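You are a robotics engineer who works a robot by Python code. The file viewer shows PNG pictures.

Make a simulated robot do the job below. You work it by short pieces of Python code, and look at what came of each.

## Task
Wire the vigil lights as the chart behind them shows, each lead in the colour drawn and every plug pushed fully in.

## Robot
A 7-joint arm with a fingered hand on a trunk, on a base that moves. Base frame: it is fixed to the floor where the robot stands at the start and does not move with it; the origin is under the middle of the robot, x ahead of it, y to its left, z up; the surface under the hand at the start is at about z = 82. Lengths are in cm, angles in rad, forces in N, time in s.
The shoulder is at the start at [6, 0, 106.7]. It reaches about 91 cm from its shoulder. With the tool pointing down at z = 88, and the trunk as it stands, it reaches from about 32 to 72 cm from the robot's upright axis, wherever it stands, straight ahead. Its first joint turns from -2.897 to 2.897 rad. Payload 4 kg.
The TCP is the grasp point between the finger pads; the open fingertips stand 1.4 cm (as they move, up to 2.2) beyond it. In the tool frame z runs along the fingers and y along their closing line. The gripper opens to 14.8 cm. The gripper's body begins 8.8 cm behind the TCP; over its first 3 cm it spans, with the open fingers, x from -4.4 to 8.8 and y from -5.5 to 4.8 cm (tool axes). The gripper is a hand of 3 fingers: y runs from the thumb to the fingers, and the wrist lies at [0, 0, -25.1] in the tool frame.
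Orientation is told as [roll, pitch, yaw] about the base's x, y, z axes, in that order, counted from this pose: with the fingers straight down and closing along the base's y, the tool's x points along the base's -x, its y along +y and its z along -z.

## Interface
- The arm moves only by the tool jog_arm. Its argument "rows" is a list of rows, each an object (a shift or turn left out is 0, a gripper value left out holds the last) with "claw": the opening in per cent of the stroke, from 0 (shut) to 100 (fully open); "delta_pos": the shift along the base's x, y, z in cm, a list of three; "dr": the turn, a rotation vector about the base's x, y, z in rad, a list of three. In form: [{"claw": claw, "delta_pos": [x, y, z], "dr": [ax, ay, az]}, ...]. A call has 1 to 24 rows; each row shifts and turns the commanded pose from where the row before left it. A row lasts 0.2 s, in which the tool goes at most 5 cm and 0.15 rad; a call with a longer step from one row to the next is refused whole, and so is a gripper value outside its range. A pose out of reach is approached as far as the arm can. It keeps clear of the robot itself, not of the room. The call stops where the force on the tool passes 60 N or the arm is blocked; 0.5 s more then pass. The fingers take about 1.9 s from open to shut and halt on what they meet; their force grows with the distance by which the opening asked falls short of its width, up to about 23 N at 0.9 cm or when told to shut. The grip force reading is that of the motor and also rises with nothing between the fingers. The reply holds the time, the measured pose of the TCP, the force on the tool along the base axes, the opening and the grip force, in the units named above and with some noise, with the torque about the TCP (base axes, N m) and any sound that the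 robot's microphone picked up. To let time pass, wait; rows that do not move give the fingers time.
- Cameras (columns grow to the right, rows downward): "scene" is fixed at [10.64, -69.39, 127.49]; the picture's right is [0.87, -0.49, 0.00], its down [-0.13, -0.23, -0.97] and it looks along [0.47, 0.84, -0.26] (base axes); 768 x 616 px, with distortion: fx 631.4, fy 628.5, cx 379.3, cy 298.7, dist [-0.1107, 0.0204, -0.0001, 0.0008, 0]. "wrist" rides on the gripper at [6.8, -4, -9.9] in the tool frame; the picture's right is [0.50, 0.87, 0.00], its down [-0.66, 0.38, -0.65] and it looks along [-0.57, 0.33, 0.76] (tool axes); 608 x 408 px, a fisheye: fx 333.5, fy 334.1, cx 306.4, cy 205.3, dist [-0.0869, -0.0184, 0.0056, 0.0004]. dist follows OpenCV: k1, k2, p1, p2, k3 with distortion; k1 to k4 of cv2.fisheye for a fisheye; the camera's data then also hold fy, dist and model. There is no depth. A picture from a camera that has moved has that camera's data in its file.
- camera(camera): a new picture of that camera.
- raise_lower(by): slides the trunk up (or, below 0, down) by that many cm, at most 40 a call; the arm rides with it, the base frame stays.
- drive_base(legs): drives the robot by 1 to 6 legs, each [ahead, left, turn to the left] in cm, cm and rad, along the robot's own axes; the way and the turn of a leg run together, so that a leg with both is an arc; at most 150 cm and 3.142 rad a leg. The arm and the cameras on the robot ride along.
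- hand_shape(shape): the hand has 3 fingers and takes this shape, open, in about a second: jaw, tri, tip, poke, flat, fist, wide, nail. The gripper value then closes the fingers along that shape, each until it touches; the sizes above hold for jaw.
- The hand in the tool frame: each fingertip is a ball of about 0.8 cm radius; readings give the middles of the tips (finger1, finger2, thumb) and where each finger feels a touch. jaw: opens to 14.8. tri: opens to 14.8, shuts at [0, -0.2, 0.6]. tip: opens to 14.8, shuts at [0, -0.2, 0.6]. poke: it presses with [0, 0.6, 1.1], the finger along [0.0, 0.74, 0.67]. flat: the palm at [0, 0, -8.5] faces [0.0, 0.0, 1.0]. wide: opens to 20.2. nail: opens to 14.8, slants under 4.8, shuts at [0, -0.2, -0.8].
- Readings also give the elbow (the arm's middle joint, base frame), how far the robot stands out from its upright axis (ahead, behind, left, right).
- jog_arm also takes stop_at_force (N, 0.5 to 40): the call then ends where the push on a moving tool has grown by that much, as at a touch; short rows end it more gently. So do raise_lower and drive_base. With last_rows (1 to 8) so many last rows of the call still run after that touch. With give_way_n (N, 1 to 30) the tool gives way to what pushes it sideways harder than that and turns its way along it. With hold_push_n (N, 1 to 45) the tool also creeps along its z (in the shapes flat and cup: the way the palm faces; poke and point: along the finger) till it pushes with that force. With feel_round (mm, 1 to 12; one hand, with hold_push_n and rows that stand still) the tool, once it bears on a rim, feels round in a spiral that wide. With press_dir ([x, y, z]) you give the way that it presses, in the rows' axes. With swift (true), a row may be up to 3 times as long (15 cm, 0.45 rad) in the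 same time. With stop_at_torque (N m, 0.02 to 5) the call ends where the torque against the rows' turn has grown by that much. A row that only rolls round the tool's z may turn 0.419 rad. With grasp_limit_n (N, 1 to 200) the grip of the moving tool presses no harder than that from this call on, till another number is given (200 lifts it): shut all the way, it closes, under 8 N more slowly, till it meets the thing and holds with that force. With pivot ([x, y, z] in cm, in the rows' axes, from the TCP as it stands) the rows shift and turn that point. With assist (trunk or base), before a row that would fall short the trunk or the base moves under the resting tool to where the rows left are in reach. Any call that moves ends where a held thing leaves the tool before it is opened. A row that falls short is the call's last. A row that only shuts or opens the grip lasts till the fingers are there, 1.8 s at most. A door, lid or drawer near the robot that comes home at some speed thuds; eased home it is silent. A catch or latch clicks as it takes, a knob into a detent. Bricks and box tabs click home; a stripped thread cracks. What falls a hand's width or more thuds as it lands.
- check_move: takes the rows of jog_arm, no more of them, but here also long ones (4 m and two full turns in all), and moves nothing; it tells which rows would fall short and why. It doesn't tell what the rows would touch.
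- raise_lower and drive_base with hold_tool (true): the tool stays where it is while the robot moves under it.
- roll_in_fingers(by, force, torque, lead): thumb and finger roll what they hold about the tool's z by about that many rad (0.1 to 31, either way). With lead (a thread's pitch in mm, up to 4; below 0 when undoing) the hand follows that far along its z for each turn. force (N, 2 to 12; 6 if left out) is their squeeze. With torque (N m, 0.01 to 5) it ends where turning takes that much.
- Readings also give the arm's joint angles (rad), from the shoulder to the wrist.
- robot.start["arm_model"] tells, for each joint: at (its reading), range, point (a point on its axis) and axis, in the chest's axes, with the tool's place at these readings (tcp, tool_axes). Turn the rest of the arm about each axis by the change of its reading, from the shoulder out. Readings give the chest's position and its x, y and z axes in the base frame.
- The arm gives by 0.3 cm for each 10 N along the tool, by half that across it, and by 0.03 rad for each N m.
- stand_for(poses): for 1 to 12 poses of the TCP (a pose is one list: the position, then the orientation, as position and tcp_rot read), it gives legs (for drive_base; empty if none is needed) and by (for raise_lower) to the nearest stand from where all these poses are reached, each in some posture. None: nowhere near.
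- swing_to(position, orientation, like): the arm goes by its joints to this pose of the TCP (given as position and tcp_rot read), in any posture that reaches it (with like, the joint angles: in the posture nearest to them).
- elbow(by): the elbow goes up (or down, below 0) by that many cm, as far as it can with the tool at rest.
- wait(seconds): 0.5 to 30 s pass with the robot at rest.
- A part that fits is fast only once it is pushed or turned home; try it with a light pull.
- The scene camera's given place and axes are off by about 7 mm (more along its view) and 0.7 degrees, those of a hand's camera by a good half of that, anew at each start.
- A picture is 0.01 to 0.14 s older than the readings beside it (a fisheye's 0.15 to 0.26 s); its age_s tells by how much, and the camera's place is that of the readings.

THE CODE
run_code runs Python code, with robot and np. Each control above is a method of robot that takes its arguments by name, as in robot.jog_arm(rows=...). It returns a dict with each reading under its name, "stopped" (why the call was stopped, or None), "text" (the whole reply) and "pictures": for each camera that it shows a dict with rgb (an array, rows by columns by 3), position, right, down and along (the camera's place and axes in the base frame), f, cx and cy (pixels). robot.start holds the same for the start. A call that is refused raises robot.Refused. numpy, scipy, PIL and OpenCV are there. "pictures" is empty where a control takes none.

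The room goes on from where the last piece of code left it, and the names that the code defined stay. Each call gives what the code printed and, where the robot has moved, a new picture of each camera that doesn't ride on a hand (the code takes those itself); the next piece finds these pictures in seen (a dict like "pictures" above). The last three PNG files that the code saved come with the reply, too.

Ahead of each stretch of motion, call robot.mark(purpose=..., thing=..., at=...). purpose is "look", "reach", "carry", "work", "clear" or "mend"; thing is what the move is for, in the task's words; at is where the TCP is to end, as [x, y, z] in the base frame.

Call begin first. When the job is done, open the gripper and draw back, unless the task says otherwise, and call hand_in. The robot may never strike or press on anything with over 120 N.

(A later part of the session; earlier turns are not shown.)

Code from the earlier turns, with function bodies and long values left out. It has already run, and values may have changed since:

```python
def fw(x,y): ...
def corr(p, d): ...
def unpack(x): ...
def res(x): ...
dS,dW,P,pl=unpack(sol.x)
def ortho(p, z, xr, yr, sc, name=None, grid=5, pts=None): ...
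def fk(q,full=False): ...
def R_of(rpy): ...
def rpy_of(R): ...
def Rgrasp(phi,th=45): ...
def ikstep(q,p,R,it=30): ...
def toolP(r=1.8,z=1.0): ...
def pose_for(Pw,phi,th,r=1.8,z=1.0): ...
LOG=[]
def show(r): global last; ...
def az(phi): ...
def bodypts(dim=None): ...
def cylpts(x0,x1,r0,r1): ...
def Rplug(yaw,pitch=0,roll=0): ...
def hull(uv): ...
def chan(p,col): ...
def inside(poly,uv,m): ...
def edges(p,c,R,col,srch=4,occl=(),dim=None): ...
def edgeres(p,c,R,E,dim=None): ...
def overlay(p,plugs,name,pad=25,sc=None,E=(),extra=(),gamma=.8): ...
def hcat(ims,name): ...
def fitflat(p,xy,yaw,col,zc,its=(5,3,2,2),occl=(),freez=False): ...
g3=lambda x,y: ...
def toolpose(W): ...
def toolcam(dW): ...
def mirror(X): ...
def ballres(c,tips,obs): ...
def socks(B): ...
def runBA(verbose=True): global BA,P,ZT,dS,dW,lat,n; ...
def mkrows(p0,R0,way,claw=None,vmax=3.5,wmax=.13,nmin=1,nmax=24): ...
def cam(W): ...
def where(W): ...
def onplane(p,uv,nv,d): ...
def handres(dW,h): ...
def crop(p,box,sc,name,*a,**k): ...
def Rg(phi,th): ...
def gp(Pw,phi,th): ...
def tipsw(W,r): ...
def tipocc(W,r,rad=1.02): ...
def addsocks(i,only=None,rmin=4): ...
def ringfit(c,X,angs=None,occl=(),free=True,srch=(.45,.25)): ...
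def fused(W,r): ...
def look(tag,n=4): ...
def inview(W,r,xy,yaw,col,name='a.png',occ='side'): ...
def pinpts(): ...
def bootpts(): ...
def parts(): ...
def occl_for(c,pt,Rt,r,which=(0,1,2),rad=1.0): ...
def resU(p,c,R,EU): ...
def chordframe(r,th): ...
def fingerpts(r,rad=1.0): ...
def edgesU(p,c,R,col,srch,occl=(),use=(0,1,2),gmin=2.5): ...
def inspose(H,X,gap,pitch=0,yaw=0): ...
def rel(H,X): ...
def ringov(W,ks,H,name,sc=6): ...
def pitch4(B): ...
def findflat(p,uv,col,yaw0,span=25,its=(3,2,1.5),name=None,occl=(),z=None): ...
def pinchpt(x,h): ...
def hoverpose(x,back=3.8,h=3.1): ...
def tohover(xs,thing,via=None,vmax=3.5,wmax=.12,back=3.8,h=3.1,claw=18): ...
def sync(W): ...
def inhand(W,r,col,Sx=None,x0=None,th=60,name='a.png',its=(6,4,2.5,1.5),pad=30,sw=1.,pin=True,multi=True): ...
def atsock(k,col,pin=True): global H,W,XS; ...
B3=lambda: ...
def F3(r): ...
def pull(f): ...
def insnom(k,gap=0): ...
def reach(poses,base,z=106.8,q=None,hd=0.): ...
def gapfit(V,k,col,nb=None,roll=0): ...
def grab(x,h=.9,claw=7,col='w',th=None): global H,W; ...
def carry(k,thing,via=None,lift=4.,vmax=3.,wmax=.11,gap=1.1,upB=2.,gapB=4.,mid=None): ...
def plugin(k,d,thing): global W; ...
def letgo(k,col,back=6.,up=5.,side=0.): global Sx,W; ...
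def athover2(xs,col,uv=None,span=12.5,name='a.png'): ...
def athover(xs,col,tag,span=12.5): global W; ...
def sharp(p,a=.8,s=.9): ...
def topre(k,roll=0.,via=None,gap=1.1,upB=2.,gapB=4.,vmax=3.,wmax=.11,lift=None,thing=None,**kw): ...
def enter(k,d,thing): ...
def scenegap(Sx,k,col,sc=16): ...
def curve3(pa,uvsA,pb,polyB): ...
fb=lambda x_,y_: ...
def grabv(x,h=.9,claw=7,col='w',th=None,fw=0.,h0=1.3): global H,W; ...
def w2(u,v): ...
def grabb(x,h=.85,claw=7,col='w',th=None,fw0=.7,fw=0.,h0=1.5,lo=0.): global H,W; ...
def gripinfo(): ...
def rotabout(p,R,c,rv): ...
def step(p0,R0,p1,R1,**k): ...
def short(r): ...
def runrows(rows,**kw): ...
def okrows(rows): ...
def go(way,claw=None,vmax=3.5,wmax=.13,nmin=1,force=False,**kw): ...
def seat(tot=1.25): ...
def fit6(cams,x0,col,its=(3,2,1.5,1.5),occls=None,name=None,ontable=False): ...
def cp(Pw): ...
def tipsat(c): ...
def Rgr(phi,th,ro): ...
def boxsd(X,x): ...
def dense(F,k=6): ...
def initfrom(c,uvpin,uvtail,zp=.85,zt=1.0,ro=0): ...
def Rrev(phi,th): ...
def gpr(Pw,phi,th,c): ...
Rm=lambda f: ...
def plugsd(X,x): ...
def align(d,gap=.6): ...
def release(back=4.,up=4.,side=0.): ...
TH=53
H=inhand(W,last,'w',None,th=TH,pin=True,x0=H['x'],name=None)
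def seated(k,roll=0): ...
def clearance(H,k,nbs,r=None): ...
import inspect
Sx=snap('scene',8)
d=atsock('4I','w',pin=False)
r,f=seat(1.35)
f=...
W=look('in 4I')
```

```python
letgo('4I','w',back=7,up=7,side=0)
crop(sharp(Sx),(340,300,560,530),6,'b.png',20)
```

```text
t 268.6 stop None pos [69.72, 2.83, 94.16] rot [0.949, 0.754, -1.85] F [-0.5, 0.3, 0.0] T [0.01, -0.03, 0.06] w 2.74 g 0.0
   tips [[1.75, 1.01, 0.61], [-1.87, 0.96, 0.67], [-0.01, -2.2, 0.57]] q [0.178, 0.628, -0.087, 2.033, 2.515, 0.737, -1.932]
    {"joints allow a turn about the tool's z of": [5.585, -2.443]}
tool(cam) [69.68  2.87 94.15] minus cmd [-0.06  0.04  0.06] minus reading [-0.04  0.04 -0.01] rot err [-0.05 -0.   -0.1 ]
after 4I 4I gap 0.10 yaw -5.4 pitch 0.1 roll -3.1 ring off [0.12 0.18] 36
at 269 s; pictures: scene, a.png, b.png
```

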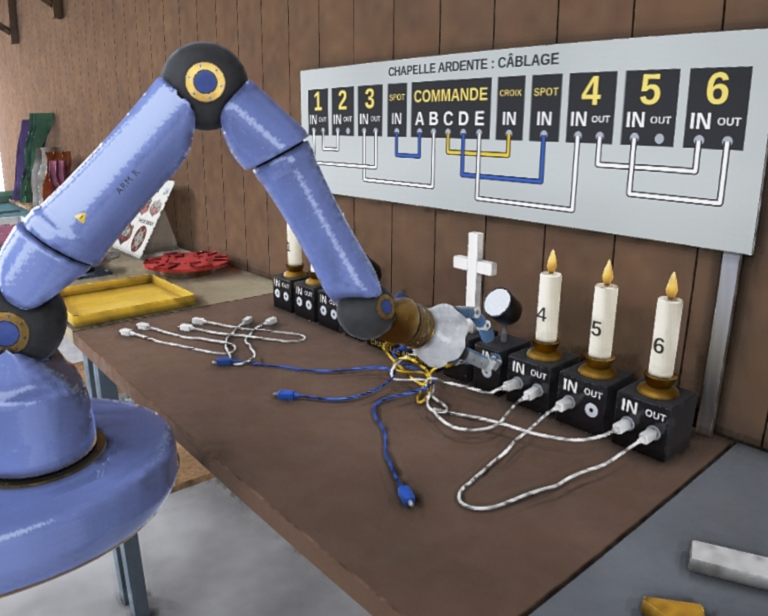

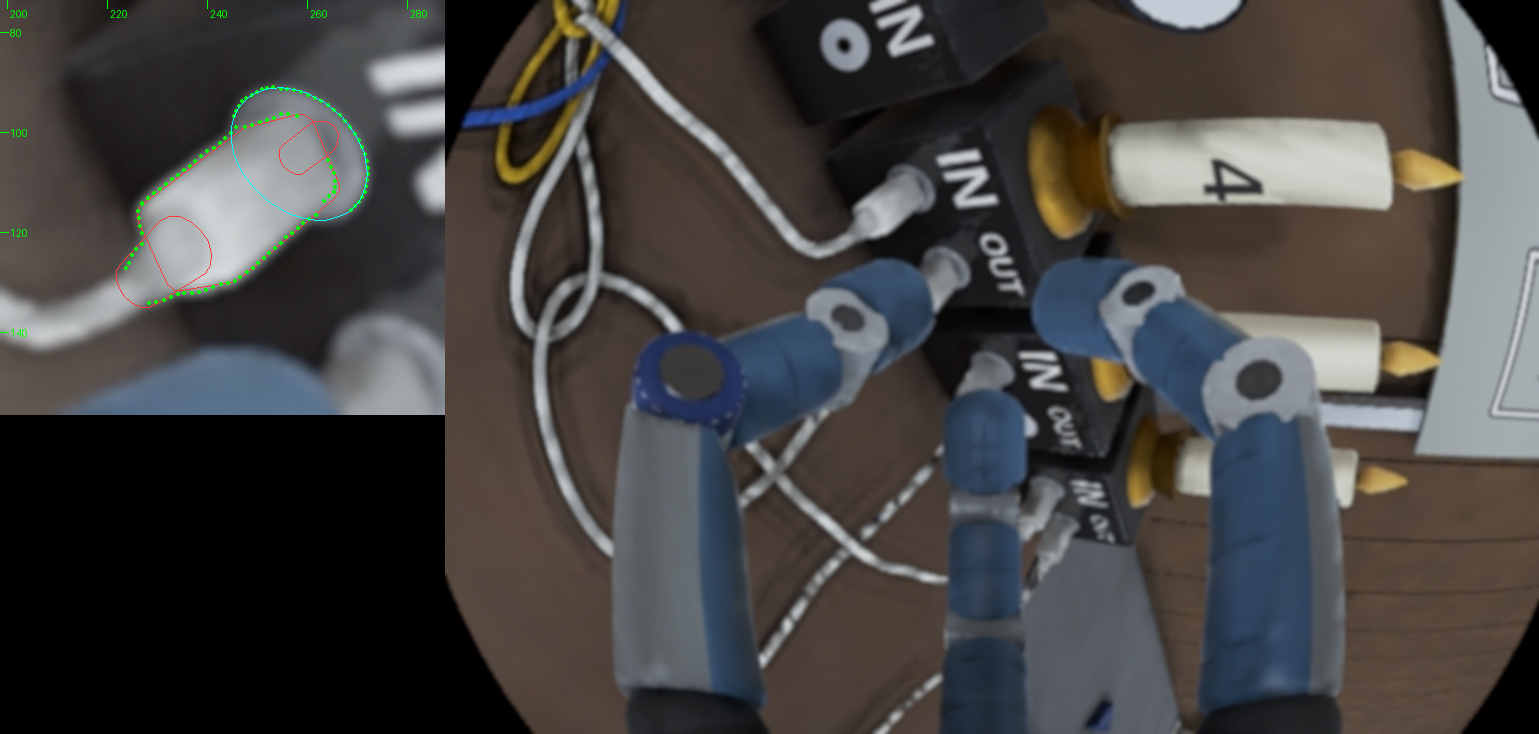

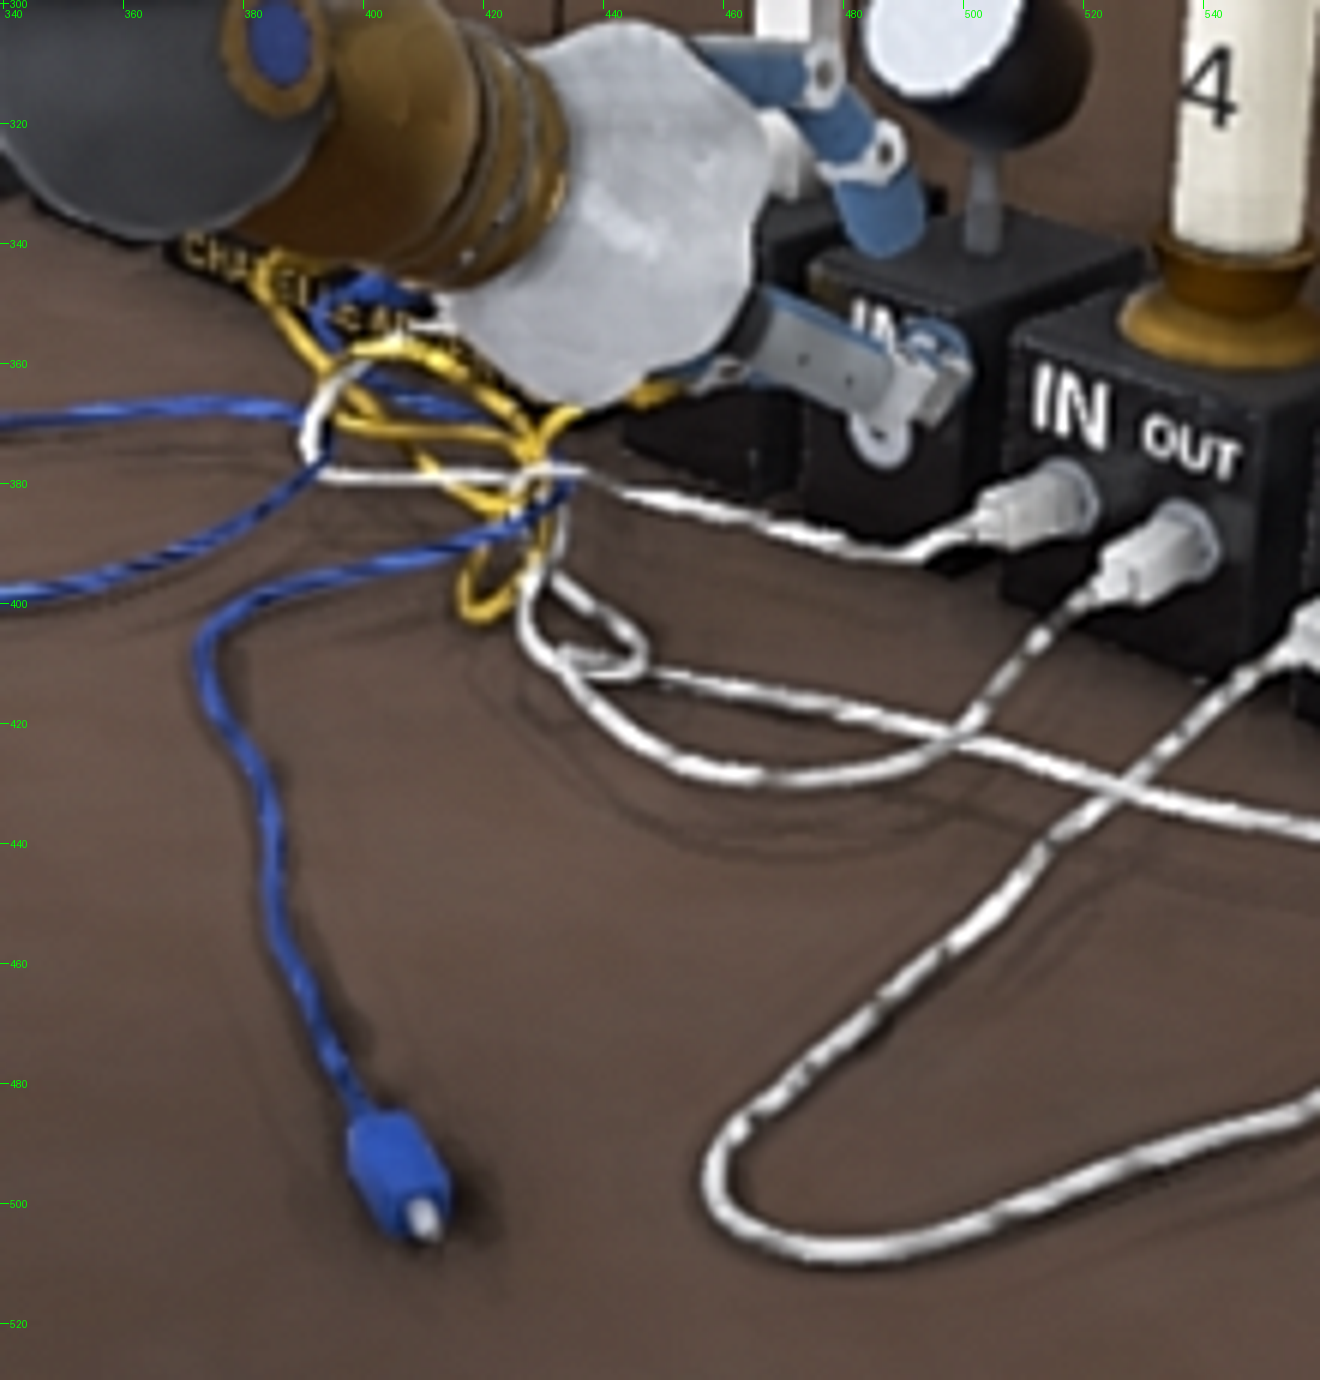

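```python
cs=corr(Sx,dS)
x6=fit6([cs],initfrom(cs,(410,503),(400,485),.68,.7),'b',name='a.png',ontable=True); print(x6)
xs,im=findflat(cs,(405.5,495),'b',-100,name='b.png'); print(xs,TH)
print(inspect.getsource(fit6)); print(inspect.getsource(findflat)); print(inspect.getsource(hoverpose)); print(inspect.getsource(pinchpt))
```

```text
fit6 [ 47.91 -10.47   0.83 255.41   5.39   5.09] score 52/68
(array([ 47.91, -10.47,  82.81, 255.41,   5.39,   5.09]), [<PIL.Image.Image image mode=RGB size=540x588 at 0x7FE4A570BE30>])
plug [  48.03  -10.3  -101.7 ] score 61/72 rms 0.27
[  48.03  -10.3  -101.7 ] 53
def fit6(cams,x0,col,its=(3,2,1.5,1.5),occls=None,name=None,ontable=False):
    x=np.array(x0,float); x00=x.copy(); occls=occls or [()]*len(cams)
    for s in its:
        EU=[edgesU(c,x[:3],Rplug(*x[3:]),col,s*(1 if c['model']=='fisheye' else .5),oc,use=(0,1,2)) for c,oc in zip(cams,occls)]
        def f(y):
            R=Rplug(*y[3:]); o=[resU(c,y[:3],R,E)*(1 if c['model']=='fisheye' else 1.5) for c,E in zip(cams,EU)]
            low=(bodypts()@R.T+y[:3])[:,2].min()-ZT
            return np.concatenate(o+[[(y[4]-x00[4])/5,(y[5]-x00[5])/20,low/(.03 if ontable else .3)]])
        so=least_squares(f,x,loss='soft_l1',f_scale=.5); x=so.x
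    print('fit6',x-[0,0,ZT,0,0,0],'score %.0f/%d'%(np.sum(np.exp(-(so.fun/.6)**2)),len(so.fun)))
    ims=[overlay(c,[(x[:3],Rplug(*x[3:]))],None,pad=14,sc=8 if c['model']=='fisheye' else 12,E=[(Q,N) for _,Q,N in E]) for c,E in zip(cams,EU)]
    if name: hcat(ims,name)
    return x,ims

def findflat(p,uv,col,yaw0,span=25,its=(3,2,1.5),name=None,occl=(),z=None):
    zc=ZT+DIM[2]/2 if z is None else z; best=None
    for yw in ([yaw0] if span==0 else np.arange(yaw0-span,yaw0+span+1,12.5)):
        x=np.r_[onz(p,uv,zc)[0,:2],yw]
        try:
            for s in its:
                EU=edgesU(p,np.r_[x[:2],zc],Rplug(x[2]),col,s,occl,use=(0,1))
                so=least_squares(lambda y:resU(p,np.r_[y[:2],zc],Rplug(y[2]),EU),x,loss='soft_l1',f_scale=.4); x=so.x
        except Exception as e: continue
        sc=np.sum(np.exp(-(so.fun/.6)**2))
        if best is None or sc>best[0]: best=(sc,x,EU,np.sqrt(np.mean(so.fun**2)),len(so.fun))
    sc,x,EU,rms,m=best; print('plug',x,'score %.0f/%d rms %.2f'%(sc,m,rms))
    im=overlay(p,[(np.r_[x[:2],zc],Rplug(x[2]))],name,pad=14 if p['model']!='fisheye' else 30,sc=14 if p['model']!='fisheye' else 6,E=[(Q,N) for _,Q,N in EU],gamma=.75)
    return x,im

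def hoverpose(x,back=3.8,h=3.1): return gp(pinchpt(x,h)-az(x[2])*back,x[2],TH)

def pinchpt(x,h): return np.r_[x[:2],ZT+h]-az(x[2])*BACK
at 269 s; pictures: a.png, b.png
```

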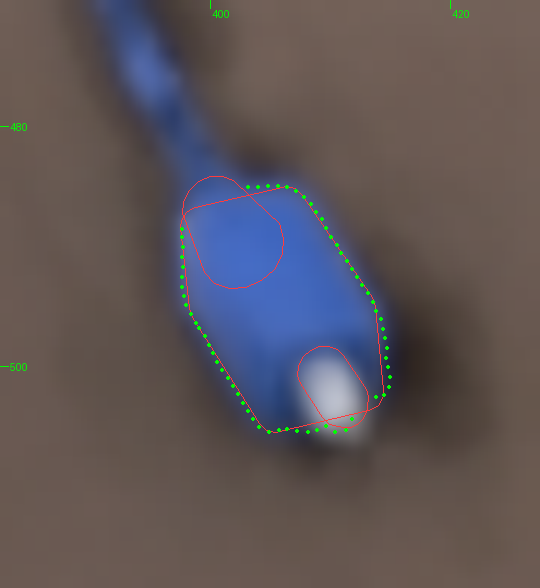

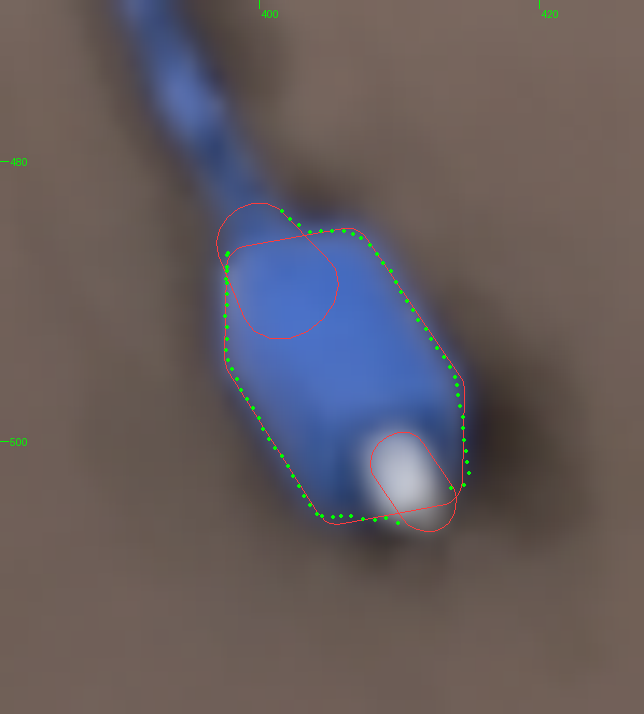

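```python
TH=57
r=tohover(xs,'blue lead from D, free plug',via=[gp([60,-3,94],-35,57)],h=3.6,back=3)
x=athover(xs,'b','hover b1')
```

```text
t 273.0 stop None pos [48.82, -6.81, 86.6] rot [0.658, 0.82, 2.184] F [-0.2, -0.1, 0.5] T [0.0, 0.0, 0.04] w 2.74 g 0.1
   tips [[1.75, 1.01, 0.61], [-1.87, 0.96, 0.67], [-0.01, -2.2, 0.57]] q [-0.674, 0.993, -0.752, 1.834, 2.704, -0.869, 0.12]
    {"joints allow a turn about the tool's z of": [2.967, -3.491]}
tool(cam) [48.82 -6.77 86.59] minus cmd [ 0.06 -0.01 -0.04] minus reading [-0.    0.04 -0.01] rot err [-0.3  -0.13  0.16]
plug [  48.1   -10.07 -106.7 ] score 35/61 rms 0.58
at 273 s; pictures: scene, a.png
```

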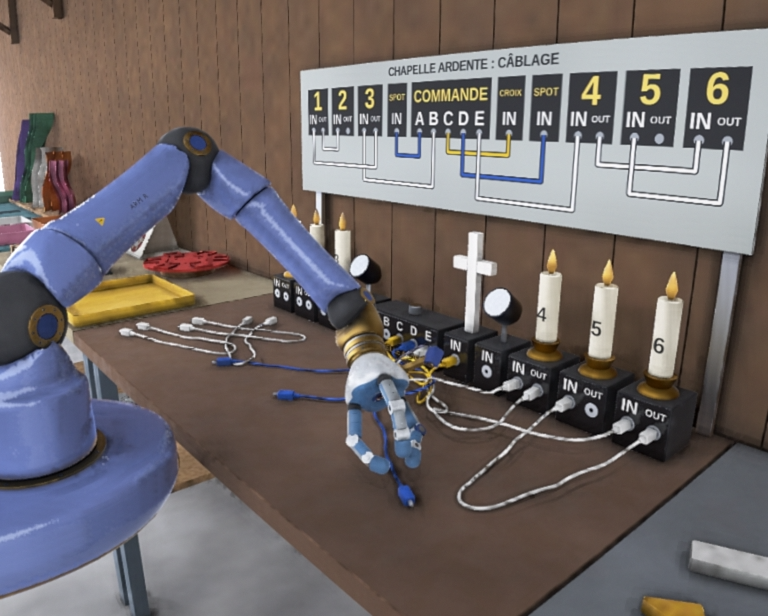

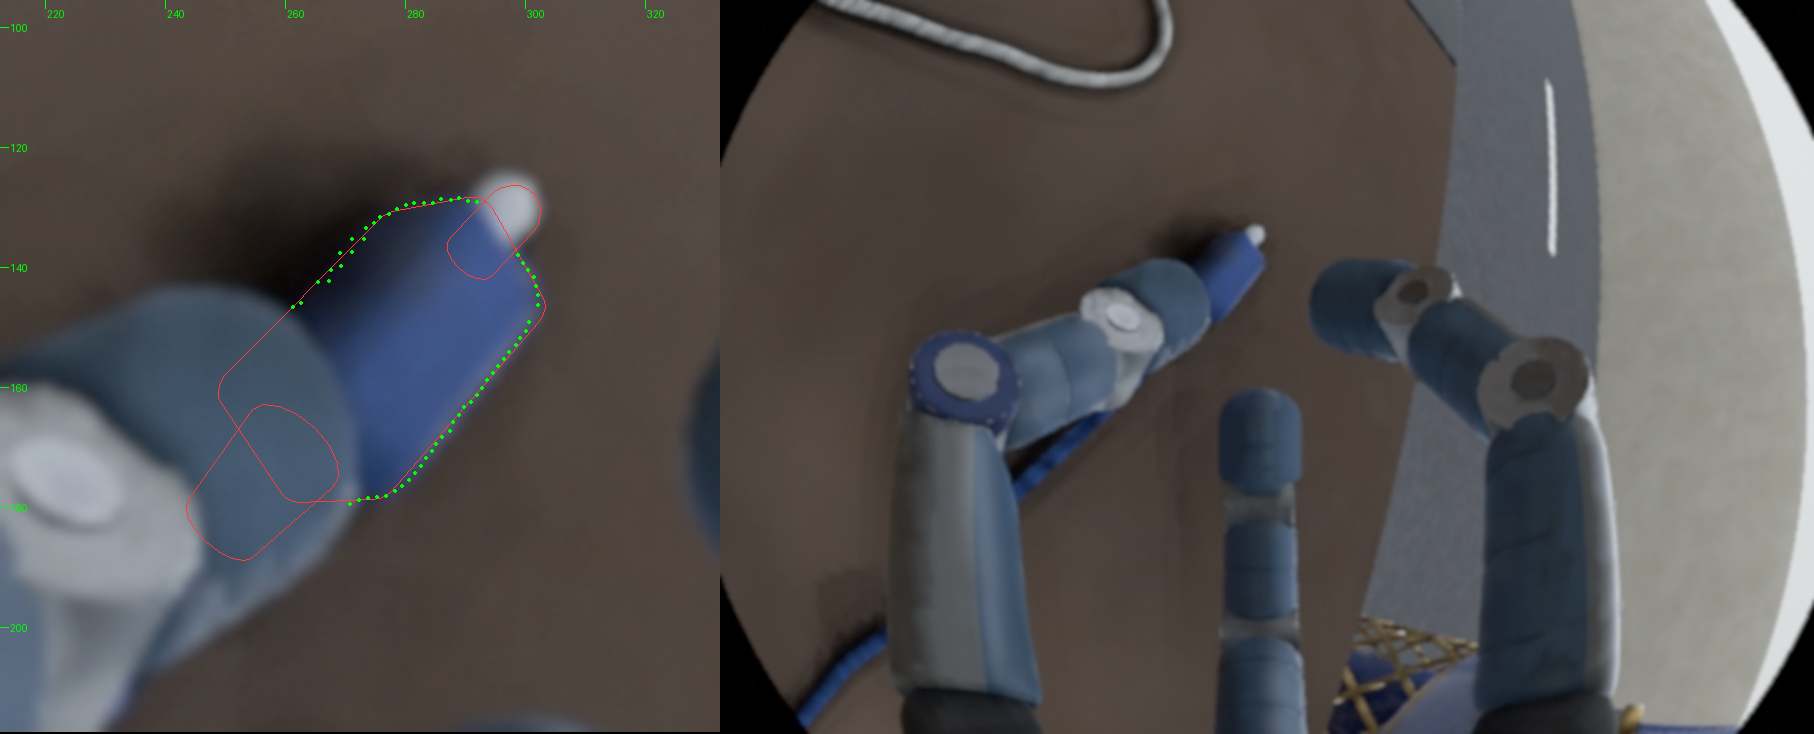

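```python
x=np.array([48.10,-10.12,-103.5])
r=grabv(x,h=.86,claw=4.4,col='b',fw=-.05); gripinfo()
H=inhand(W,last,'b',None,th=TH,pin=True,x0=H['x'])
```

```text
t 276.2 stop None pos [48.19, -9.45, 83.88] rot [0.653, 0.809, 2.145] F [0.3, -0.2, -0.2] T [-0.01, -0.03, 0.01] w 1.8 g 10.2
   tips [[0.43, 0.27, 0.0], [-1.15, 0.8, 0.31], [0.06, -1.57, 0.49]] q [-0.482, 0.983, -0.571, 1.817, 2.52, -0.88, 0.279]
    {'mean force': [0.05, 0.19, 0.07], 'touch': [[-0.15, 0.29, 0.69], [-0.85, 0.3, 0.32], [-0.18, -0.93, 0.34]], "joints allow a turn about the tool's z of": [2.967, -3.665]}
tool(cam) [48.23 -9.54 83.9 ] minus cmd [-0.03 -0.07  0.01] minus reading [ 0.04 -0.09  0.02] rot err [ 0.18  0.03 -0.05]
inhand [ 0.91 -0.   -0.31  0.41 -2.97 -0.52] sd [0.05 0.04 0.07 1.16 1.97 2.5 ] n [[30, 19]] score 43 rms 0.21
[ 48.02 -10.4    0.83] [-105.02    3.02   -5.18]
plug [ 48.02 -10.4    0.83] [-105.02    3.02   -5.18]
   f1 tip in plug [-0.68 -0.17  1.47] touch [-0.33 -0.4   0.67]
   f2 tip in plug [-0.94 -1.32  0.25] touch [-0.94 -0.74  0.31]
   th tip in plug [-0.92  1.34  0.28] touch [-0.98  0.65  0.39]
inhand [ 0.93 -0.   -0.32  0.97 -2.83 -0.43] sd [0.05 0.04 0.07 0.91 1.36 2.24] n [[32, 26, 16]] score 55 rms 0.31
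at 276 s; pictures: scene, a.png
```

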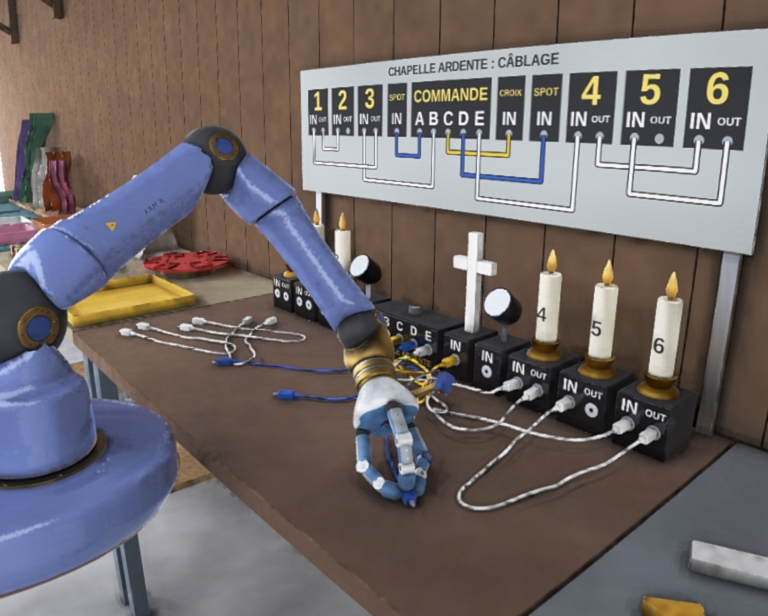

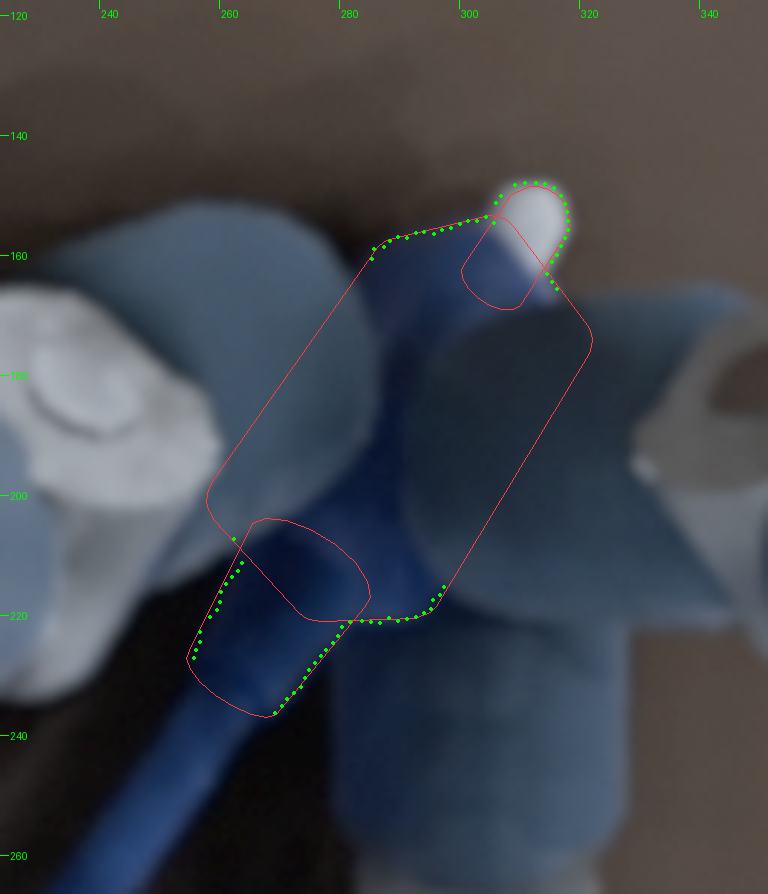

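```python
r=topre('SR',roll=-5,lift=3,thing='blue lead from D, plug to the right spot',via=[gp([57,-3,92],-50,57),gp([66,7,92],0,57)],upB=2.6,gapB=3.6)
d=atsock('SR','b'); gripinfo()
```

```text
t 281.5 stop None pos [73.36, 10.25, 86.93] rot [0.787, 0.773, -2.03] F [-0.6, -0.4, -0.1] T [-0.01, 0.05, 0.02] w 1.67 g 12.2
   tips [[0.14, 0.24, -0.03], [-1.15, 0.8, 0.31], [0.01, -1.43, 0.36]] q [-0.152, 0.829, -0.244, 1.876, -0.382, -0.649, 1.33]
    {'touch': [[-0.31, 0.31, 0.64], [-0.74, 0.25, 0.39], [-0.15, -1.0, 0.37]], "joints allow a turn about the tool's z of": [4.363, -5.934]}
tool(cam) [73.37 10.31 86.94] minus cmd [-0.18 -0.04  0.04] minus reading [0.01 0.06 0.01] rot err [-0.17  0.11 -0.19]
inhand [ 0.99  0.   -0.56  0.63 -5.75 -0.47] sd [0.05 0.04 0.07 0.95 1.42 2.36] n [[28, 19, 17]] score 45 rms 0.39
ring off [-0.06 -0.  ] R 1.136 rms 0.009
tip rel (in,left,up) [-1.26  0.04 -0.29] yaw err 1.2 pitch -3.3 roll -8.4
plug [74.36 10.36  3.72] [11.87  3.3  -8.44]
   f1 tip in plug [-0.96 -0.18  1.41] touch [-0.53 -0.43  0.77]
   f2 tip in plug [-1.06 -1.25  0.44] touch [-0.94 -0.58  0.52]
   th tip in plug [-1.03  1.26  0.47] touch [-0.99  0.8   0.51]
at 282 s; pictures: scene, a.png
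```

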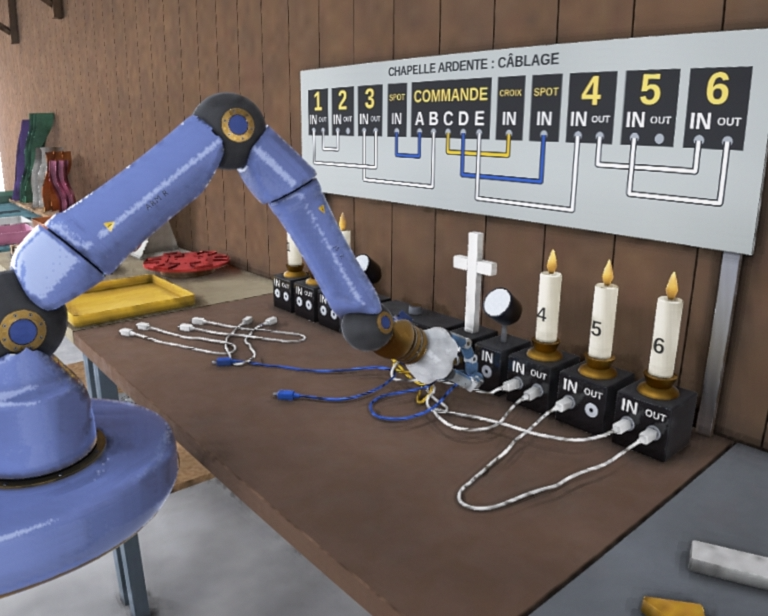

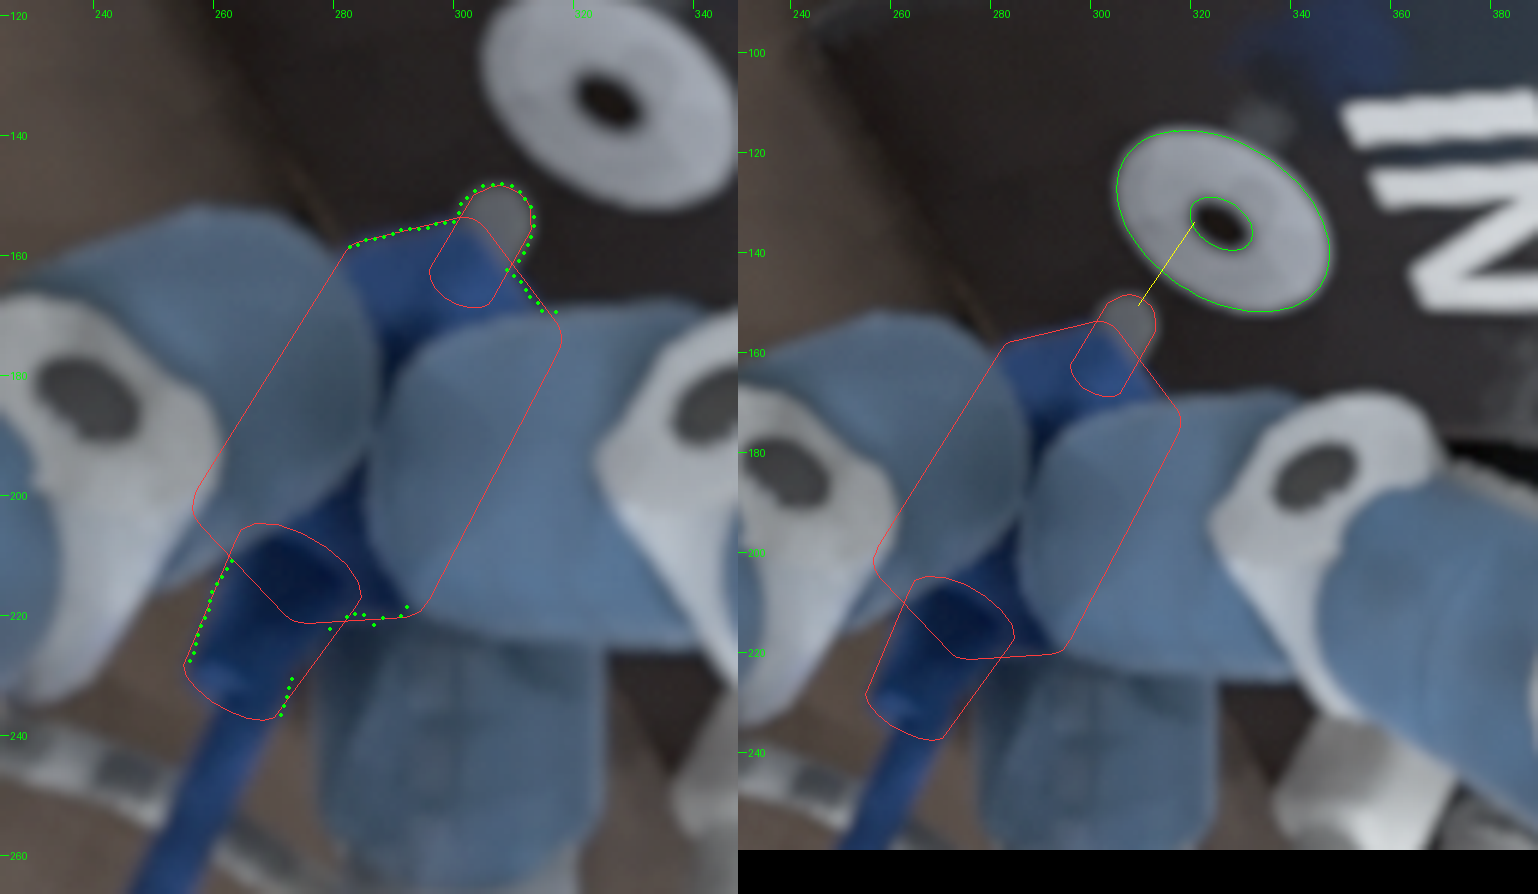

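```python
ok=plugin('SR',d,'blue lead, plug into the right spot')
```

```text
t 283.6 stop None pos [74.76, 10.55, 87.11] rot [0.822, 0.797, -2.015] F [-3.3, -0.5, 0.7] T [0.0, 0.03, 0.03] w 1.49 g 12.3
   tips [[0.37, 0.25, 0.04], [-0.96, 0.88, 0.4], [0.02, -1.33, 0.52]] q [-0.155, 0.857, -0.241, 1.834, -0.353, -0.661, 1.323]
    {'mean force': [-3.54, -0.59, 0.65], 'touch': [[-0.18, 0.5, 0.83], [-0.63, 0.37, 0.36], [-0.17, -0.96, 0.55]], "joints allow a turn about the tool's z of": [4.363, -5.934]}
F [-3.59  0.08  0.65] travel [1.43 0.04 0.18]
t 286.1 stop None pos [75.86, 10.75, 87.19] rot [0.82, 0.796, -2.017] F [-9.1, -1.1, 2.5] T [-0.01, 0.02, 0.02] w 1.5 g 12.3
   tips [[0.22, 0.11, -0.04], [-0.96, 0.88, 0.4], [0.02, -1.33, 0.52]] q [-0.15, 0.871, -0.232, 1.789, -0.356, -0.63, 1.332]
    {'mean force': [-9.36, -1.08, 2.52], 'touch': [[-0.28, 0.31, 0.75], [-0.58, 0.4, 0.44], [-0.23, -0.89, 0.43]], "joints allow a turn about the tool's z of": [4.363, -6.109], 'heard': 'snap'}
F [-9.4   0.67  2.52] heard snap
t 287.3 stop None pos [75.66, 10.75, 87.13] rot [0.824, 0.796, -2.014] F [3.7, 0.8, 0.5] T [0.01, -0.08, 0.02] w 1.4 g 11.9
   tips [[0.32, 0.14, 0.21], [-0.96, 0.88, 0.4], [0.02, -1.33, 0.52]] q [-0.15, 0.869, -0.234, 1.803, -0.351, -0.644, 1.325]
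    {'mean force': [2.87, 0.9, 1.03], 'touch': [[-0.24, 0.46, 0.74], [-0.56, 0.35, 0.35], [-0.24, -0.89, 0.51]], "joints allow a turn about the tool's z of": [4.363, -5.934]}
pull F [2.99 0.35 1.03]
OK [-2.23  0.07  1.27]
at 287 s; pictures: scene, b.png
```

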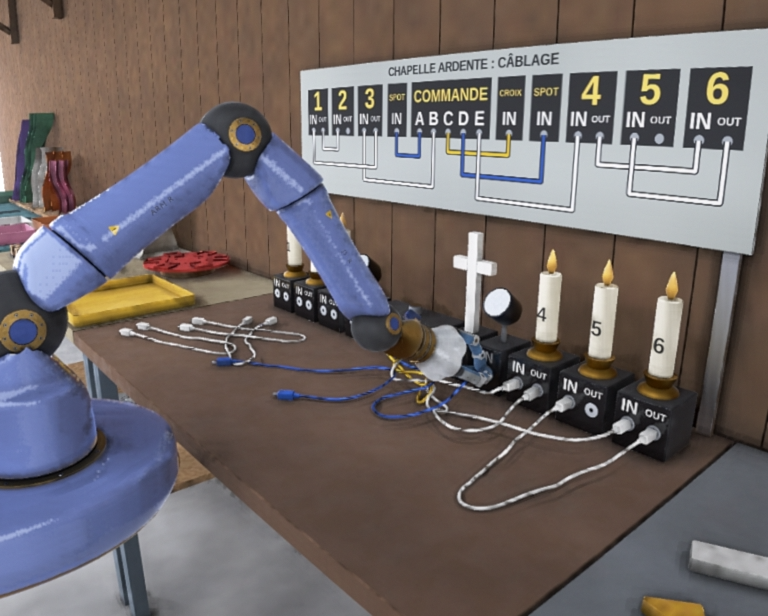

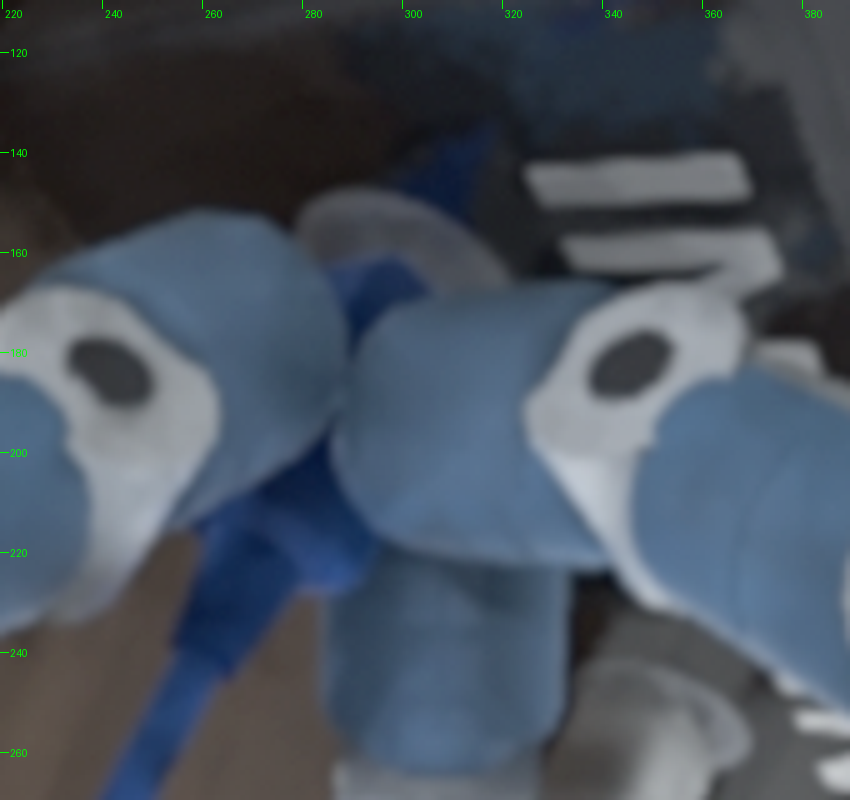

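```python
letgo('SR','b',back=9,up=10,side=0)
cs=corr(Sx,dS)
crop(sharp(Sx),(100,270,460,430),5,'b.png',20)
ortho(cs,ZT+.4,(15,80),(10,90),16,'c.png')
```

```text
t 289.8 stop None pos [66.62, 9.14, 97.09] rot [0.828, 0.799, -2.015] F [-0.1, 0.5, -0.7] T [0.03, 0.01, 0.01] w 2.6 g 0.1
   tips [[1.84, 1.08, 0.57], [-1.89, 1.08, 0.55], [0.03, -2.08, 0.61]] q [-0.168, 0.468, -0.284, 2.171, -0.456, -0.625, 1.332]
    {"joints allow a turn about the tool's z of": [4.363, -6.109]}
tool(cam) [66.6   9.14 97.07] minus cmd [-0.18  0.06 -0.  ] minus reading [-0.02  0.   -0.02] rot err [-0.04  0.25  0.02]
after SR SR gap 0.35 yaw 3.4 pitch -0.6 roll -7.8 ring off [-0.07  0.01] 36
at 290 s; pictures: scene, a.png, b.png, c.png
```

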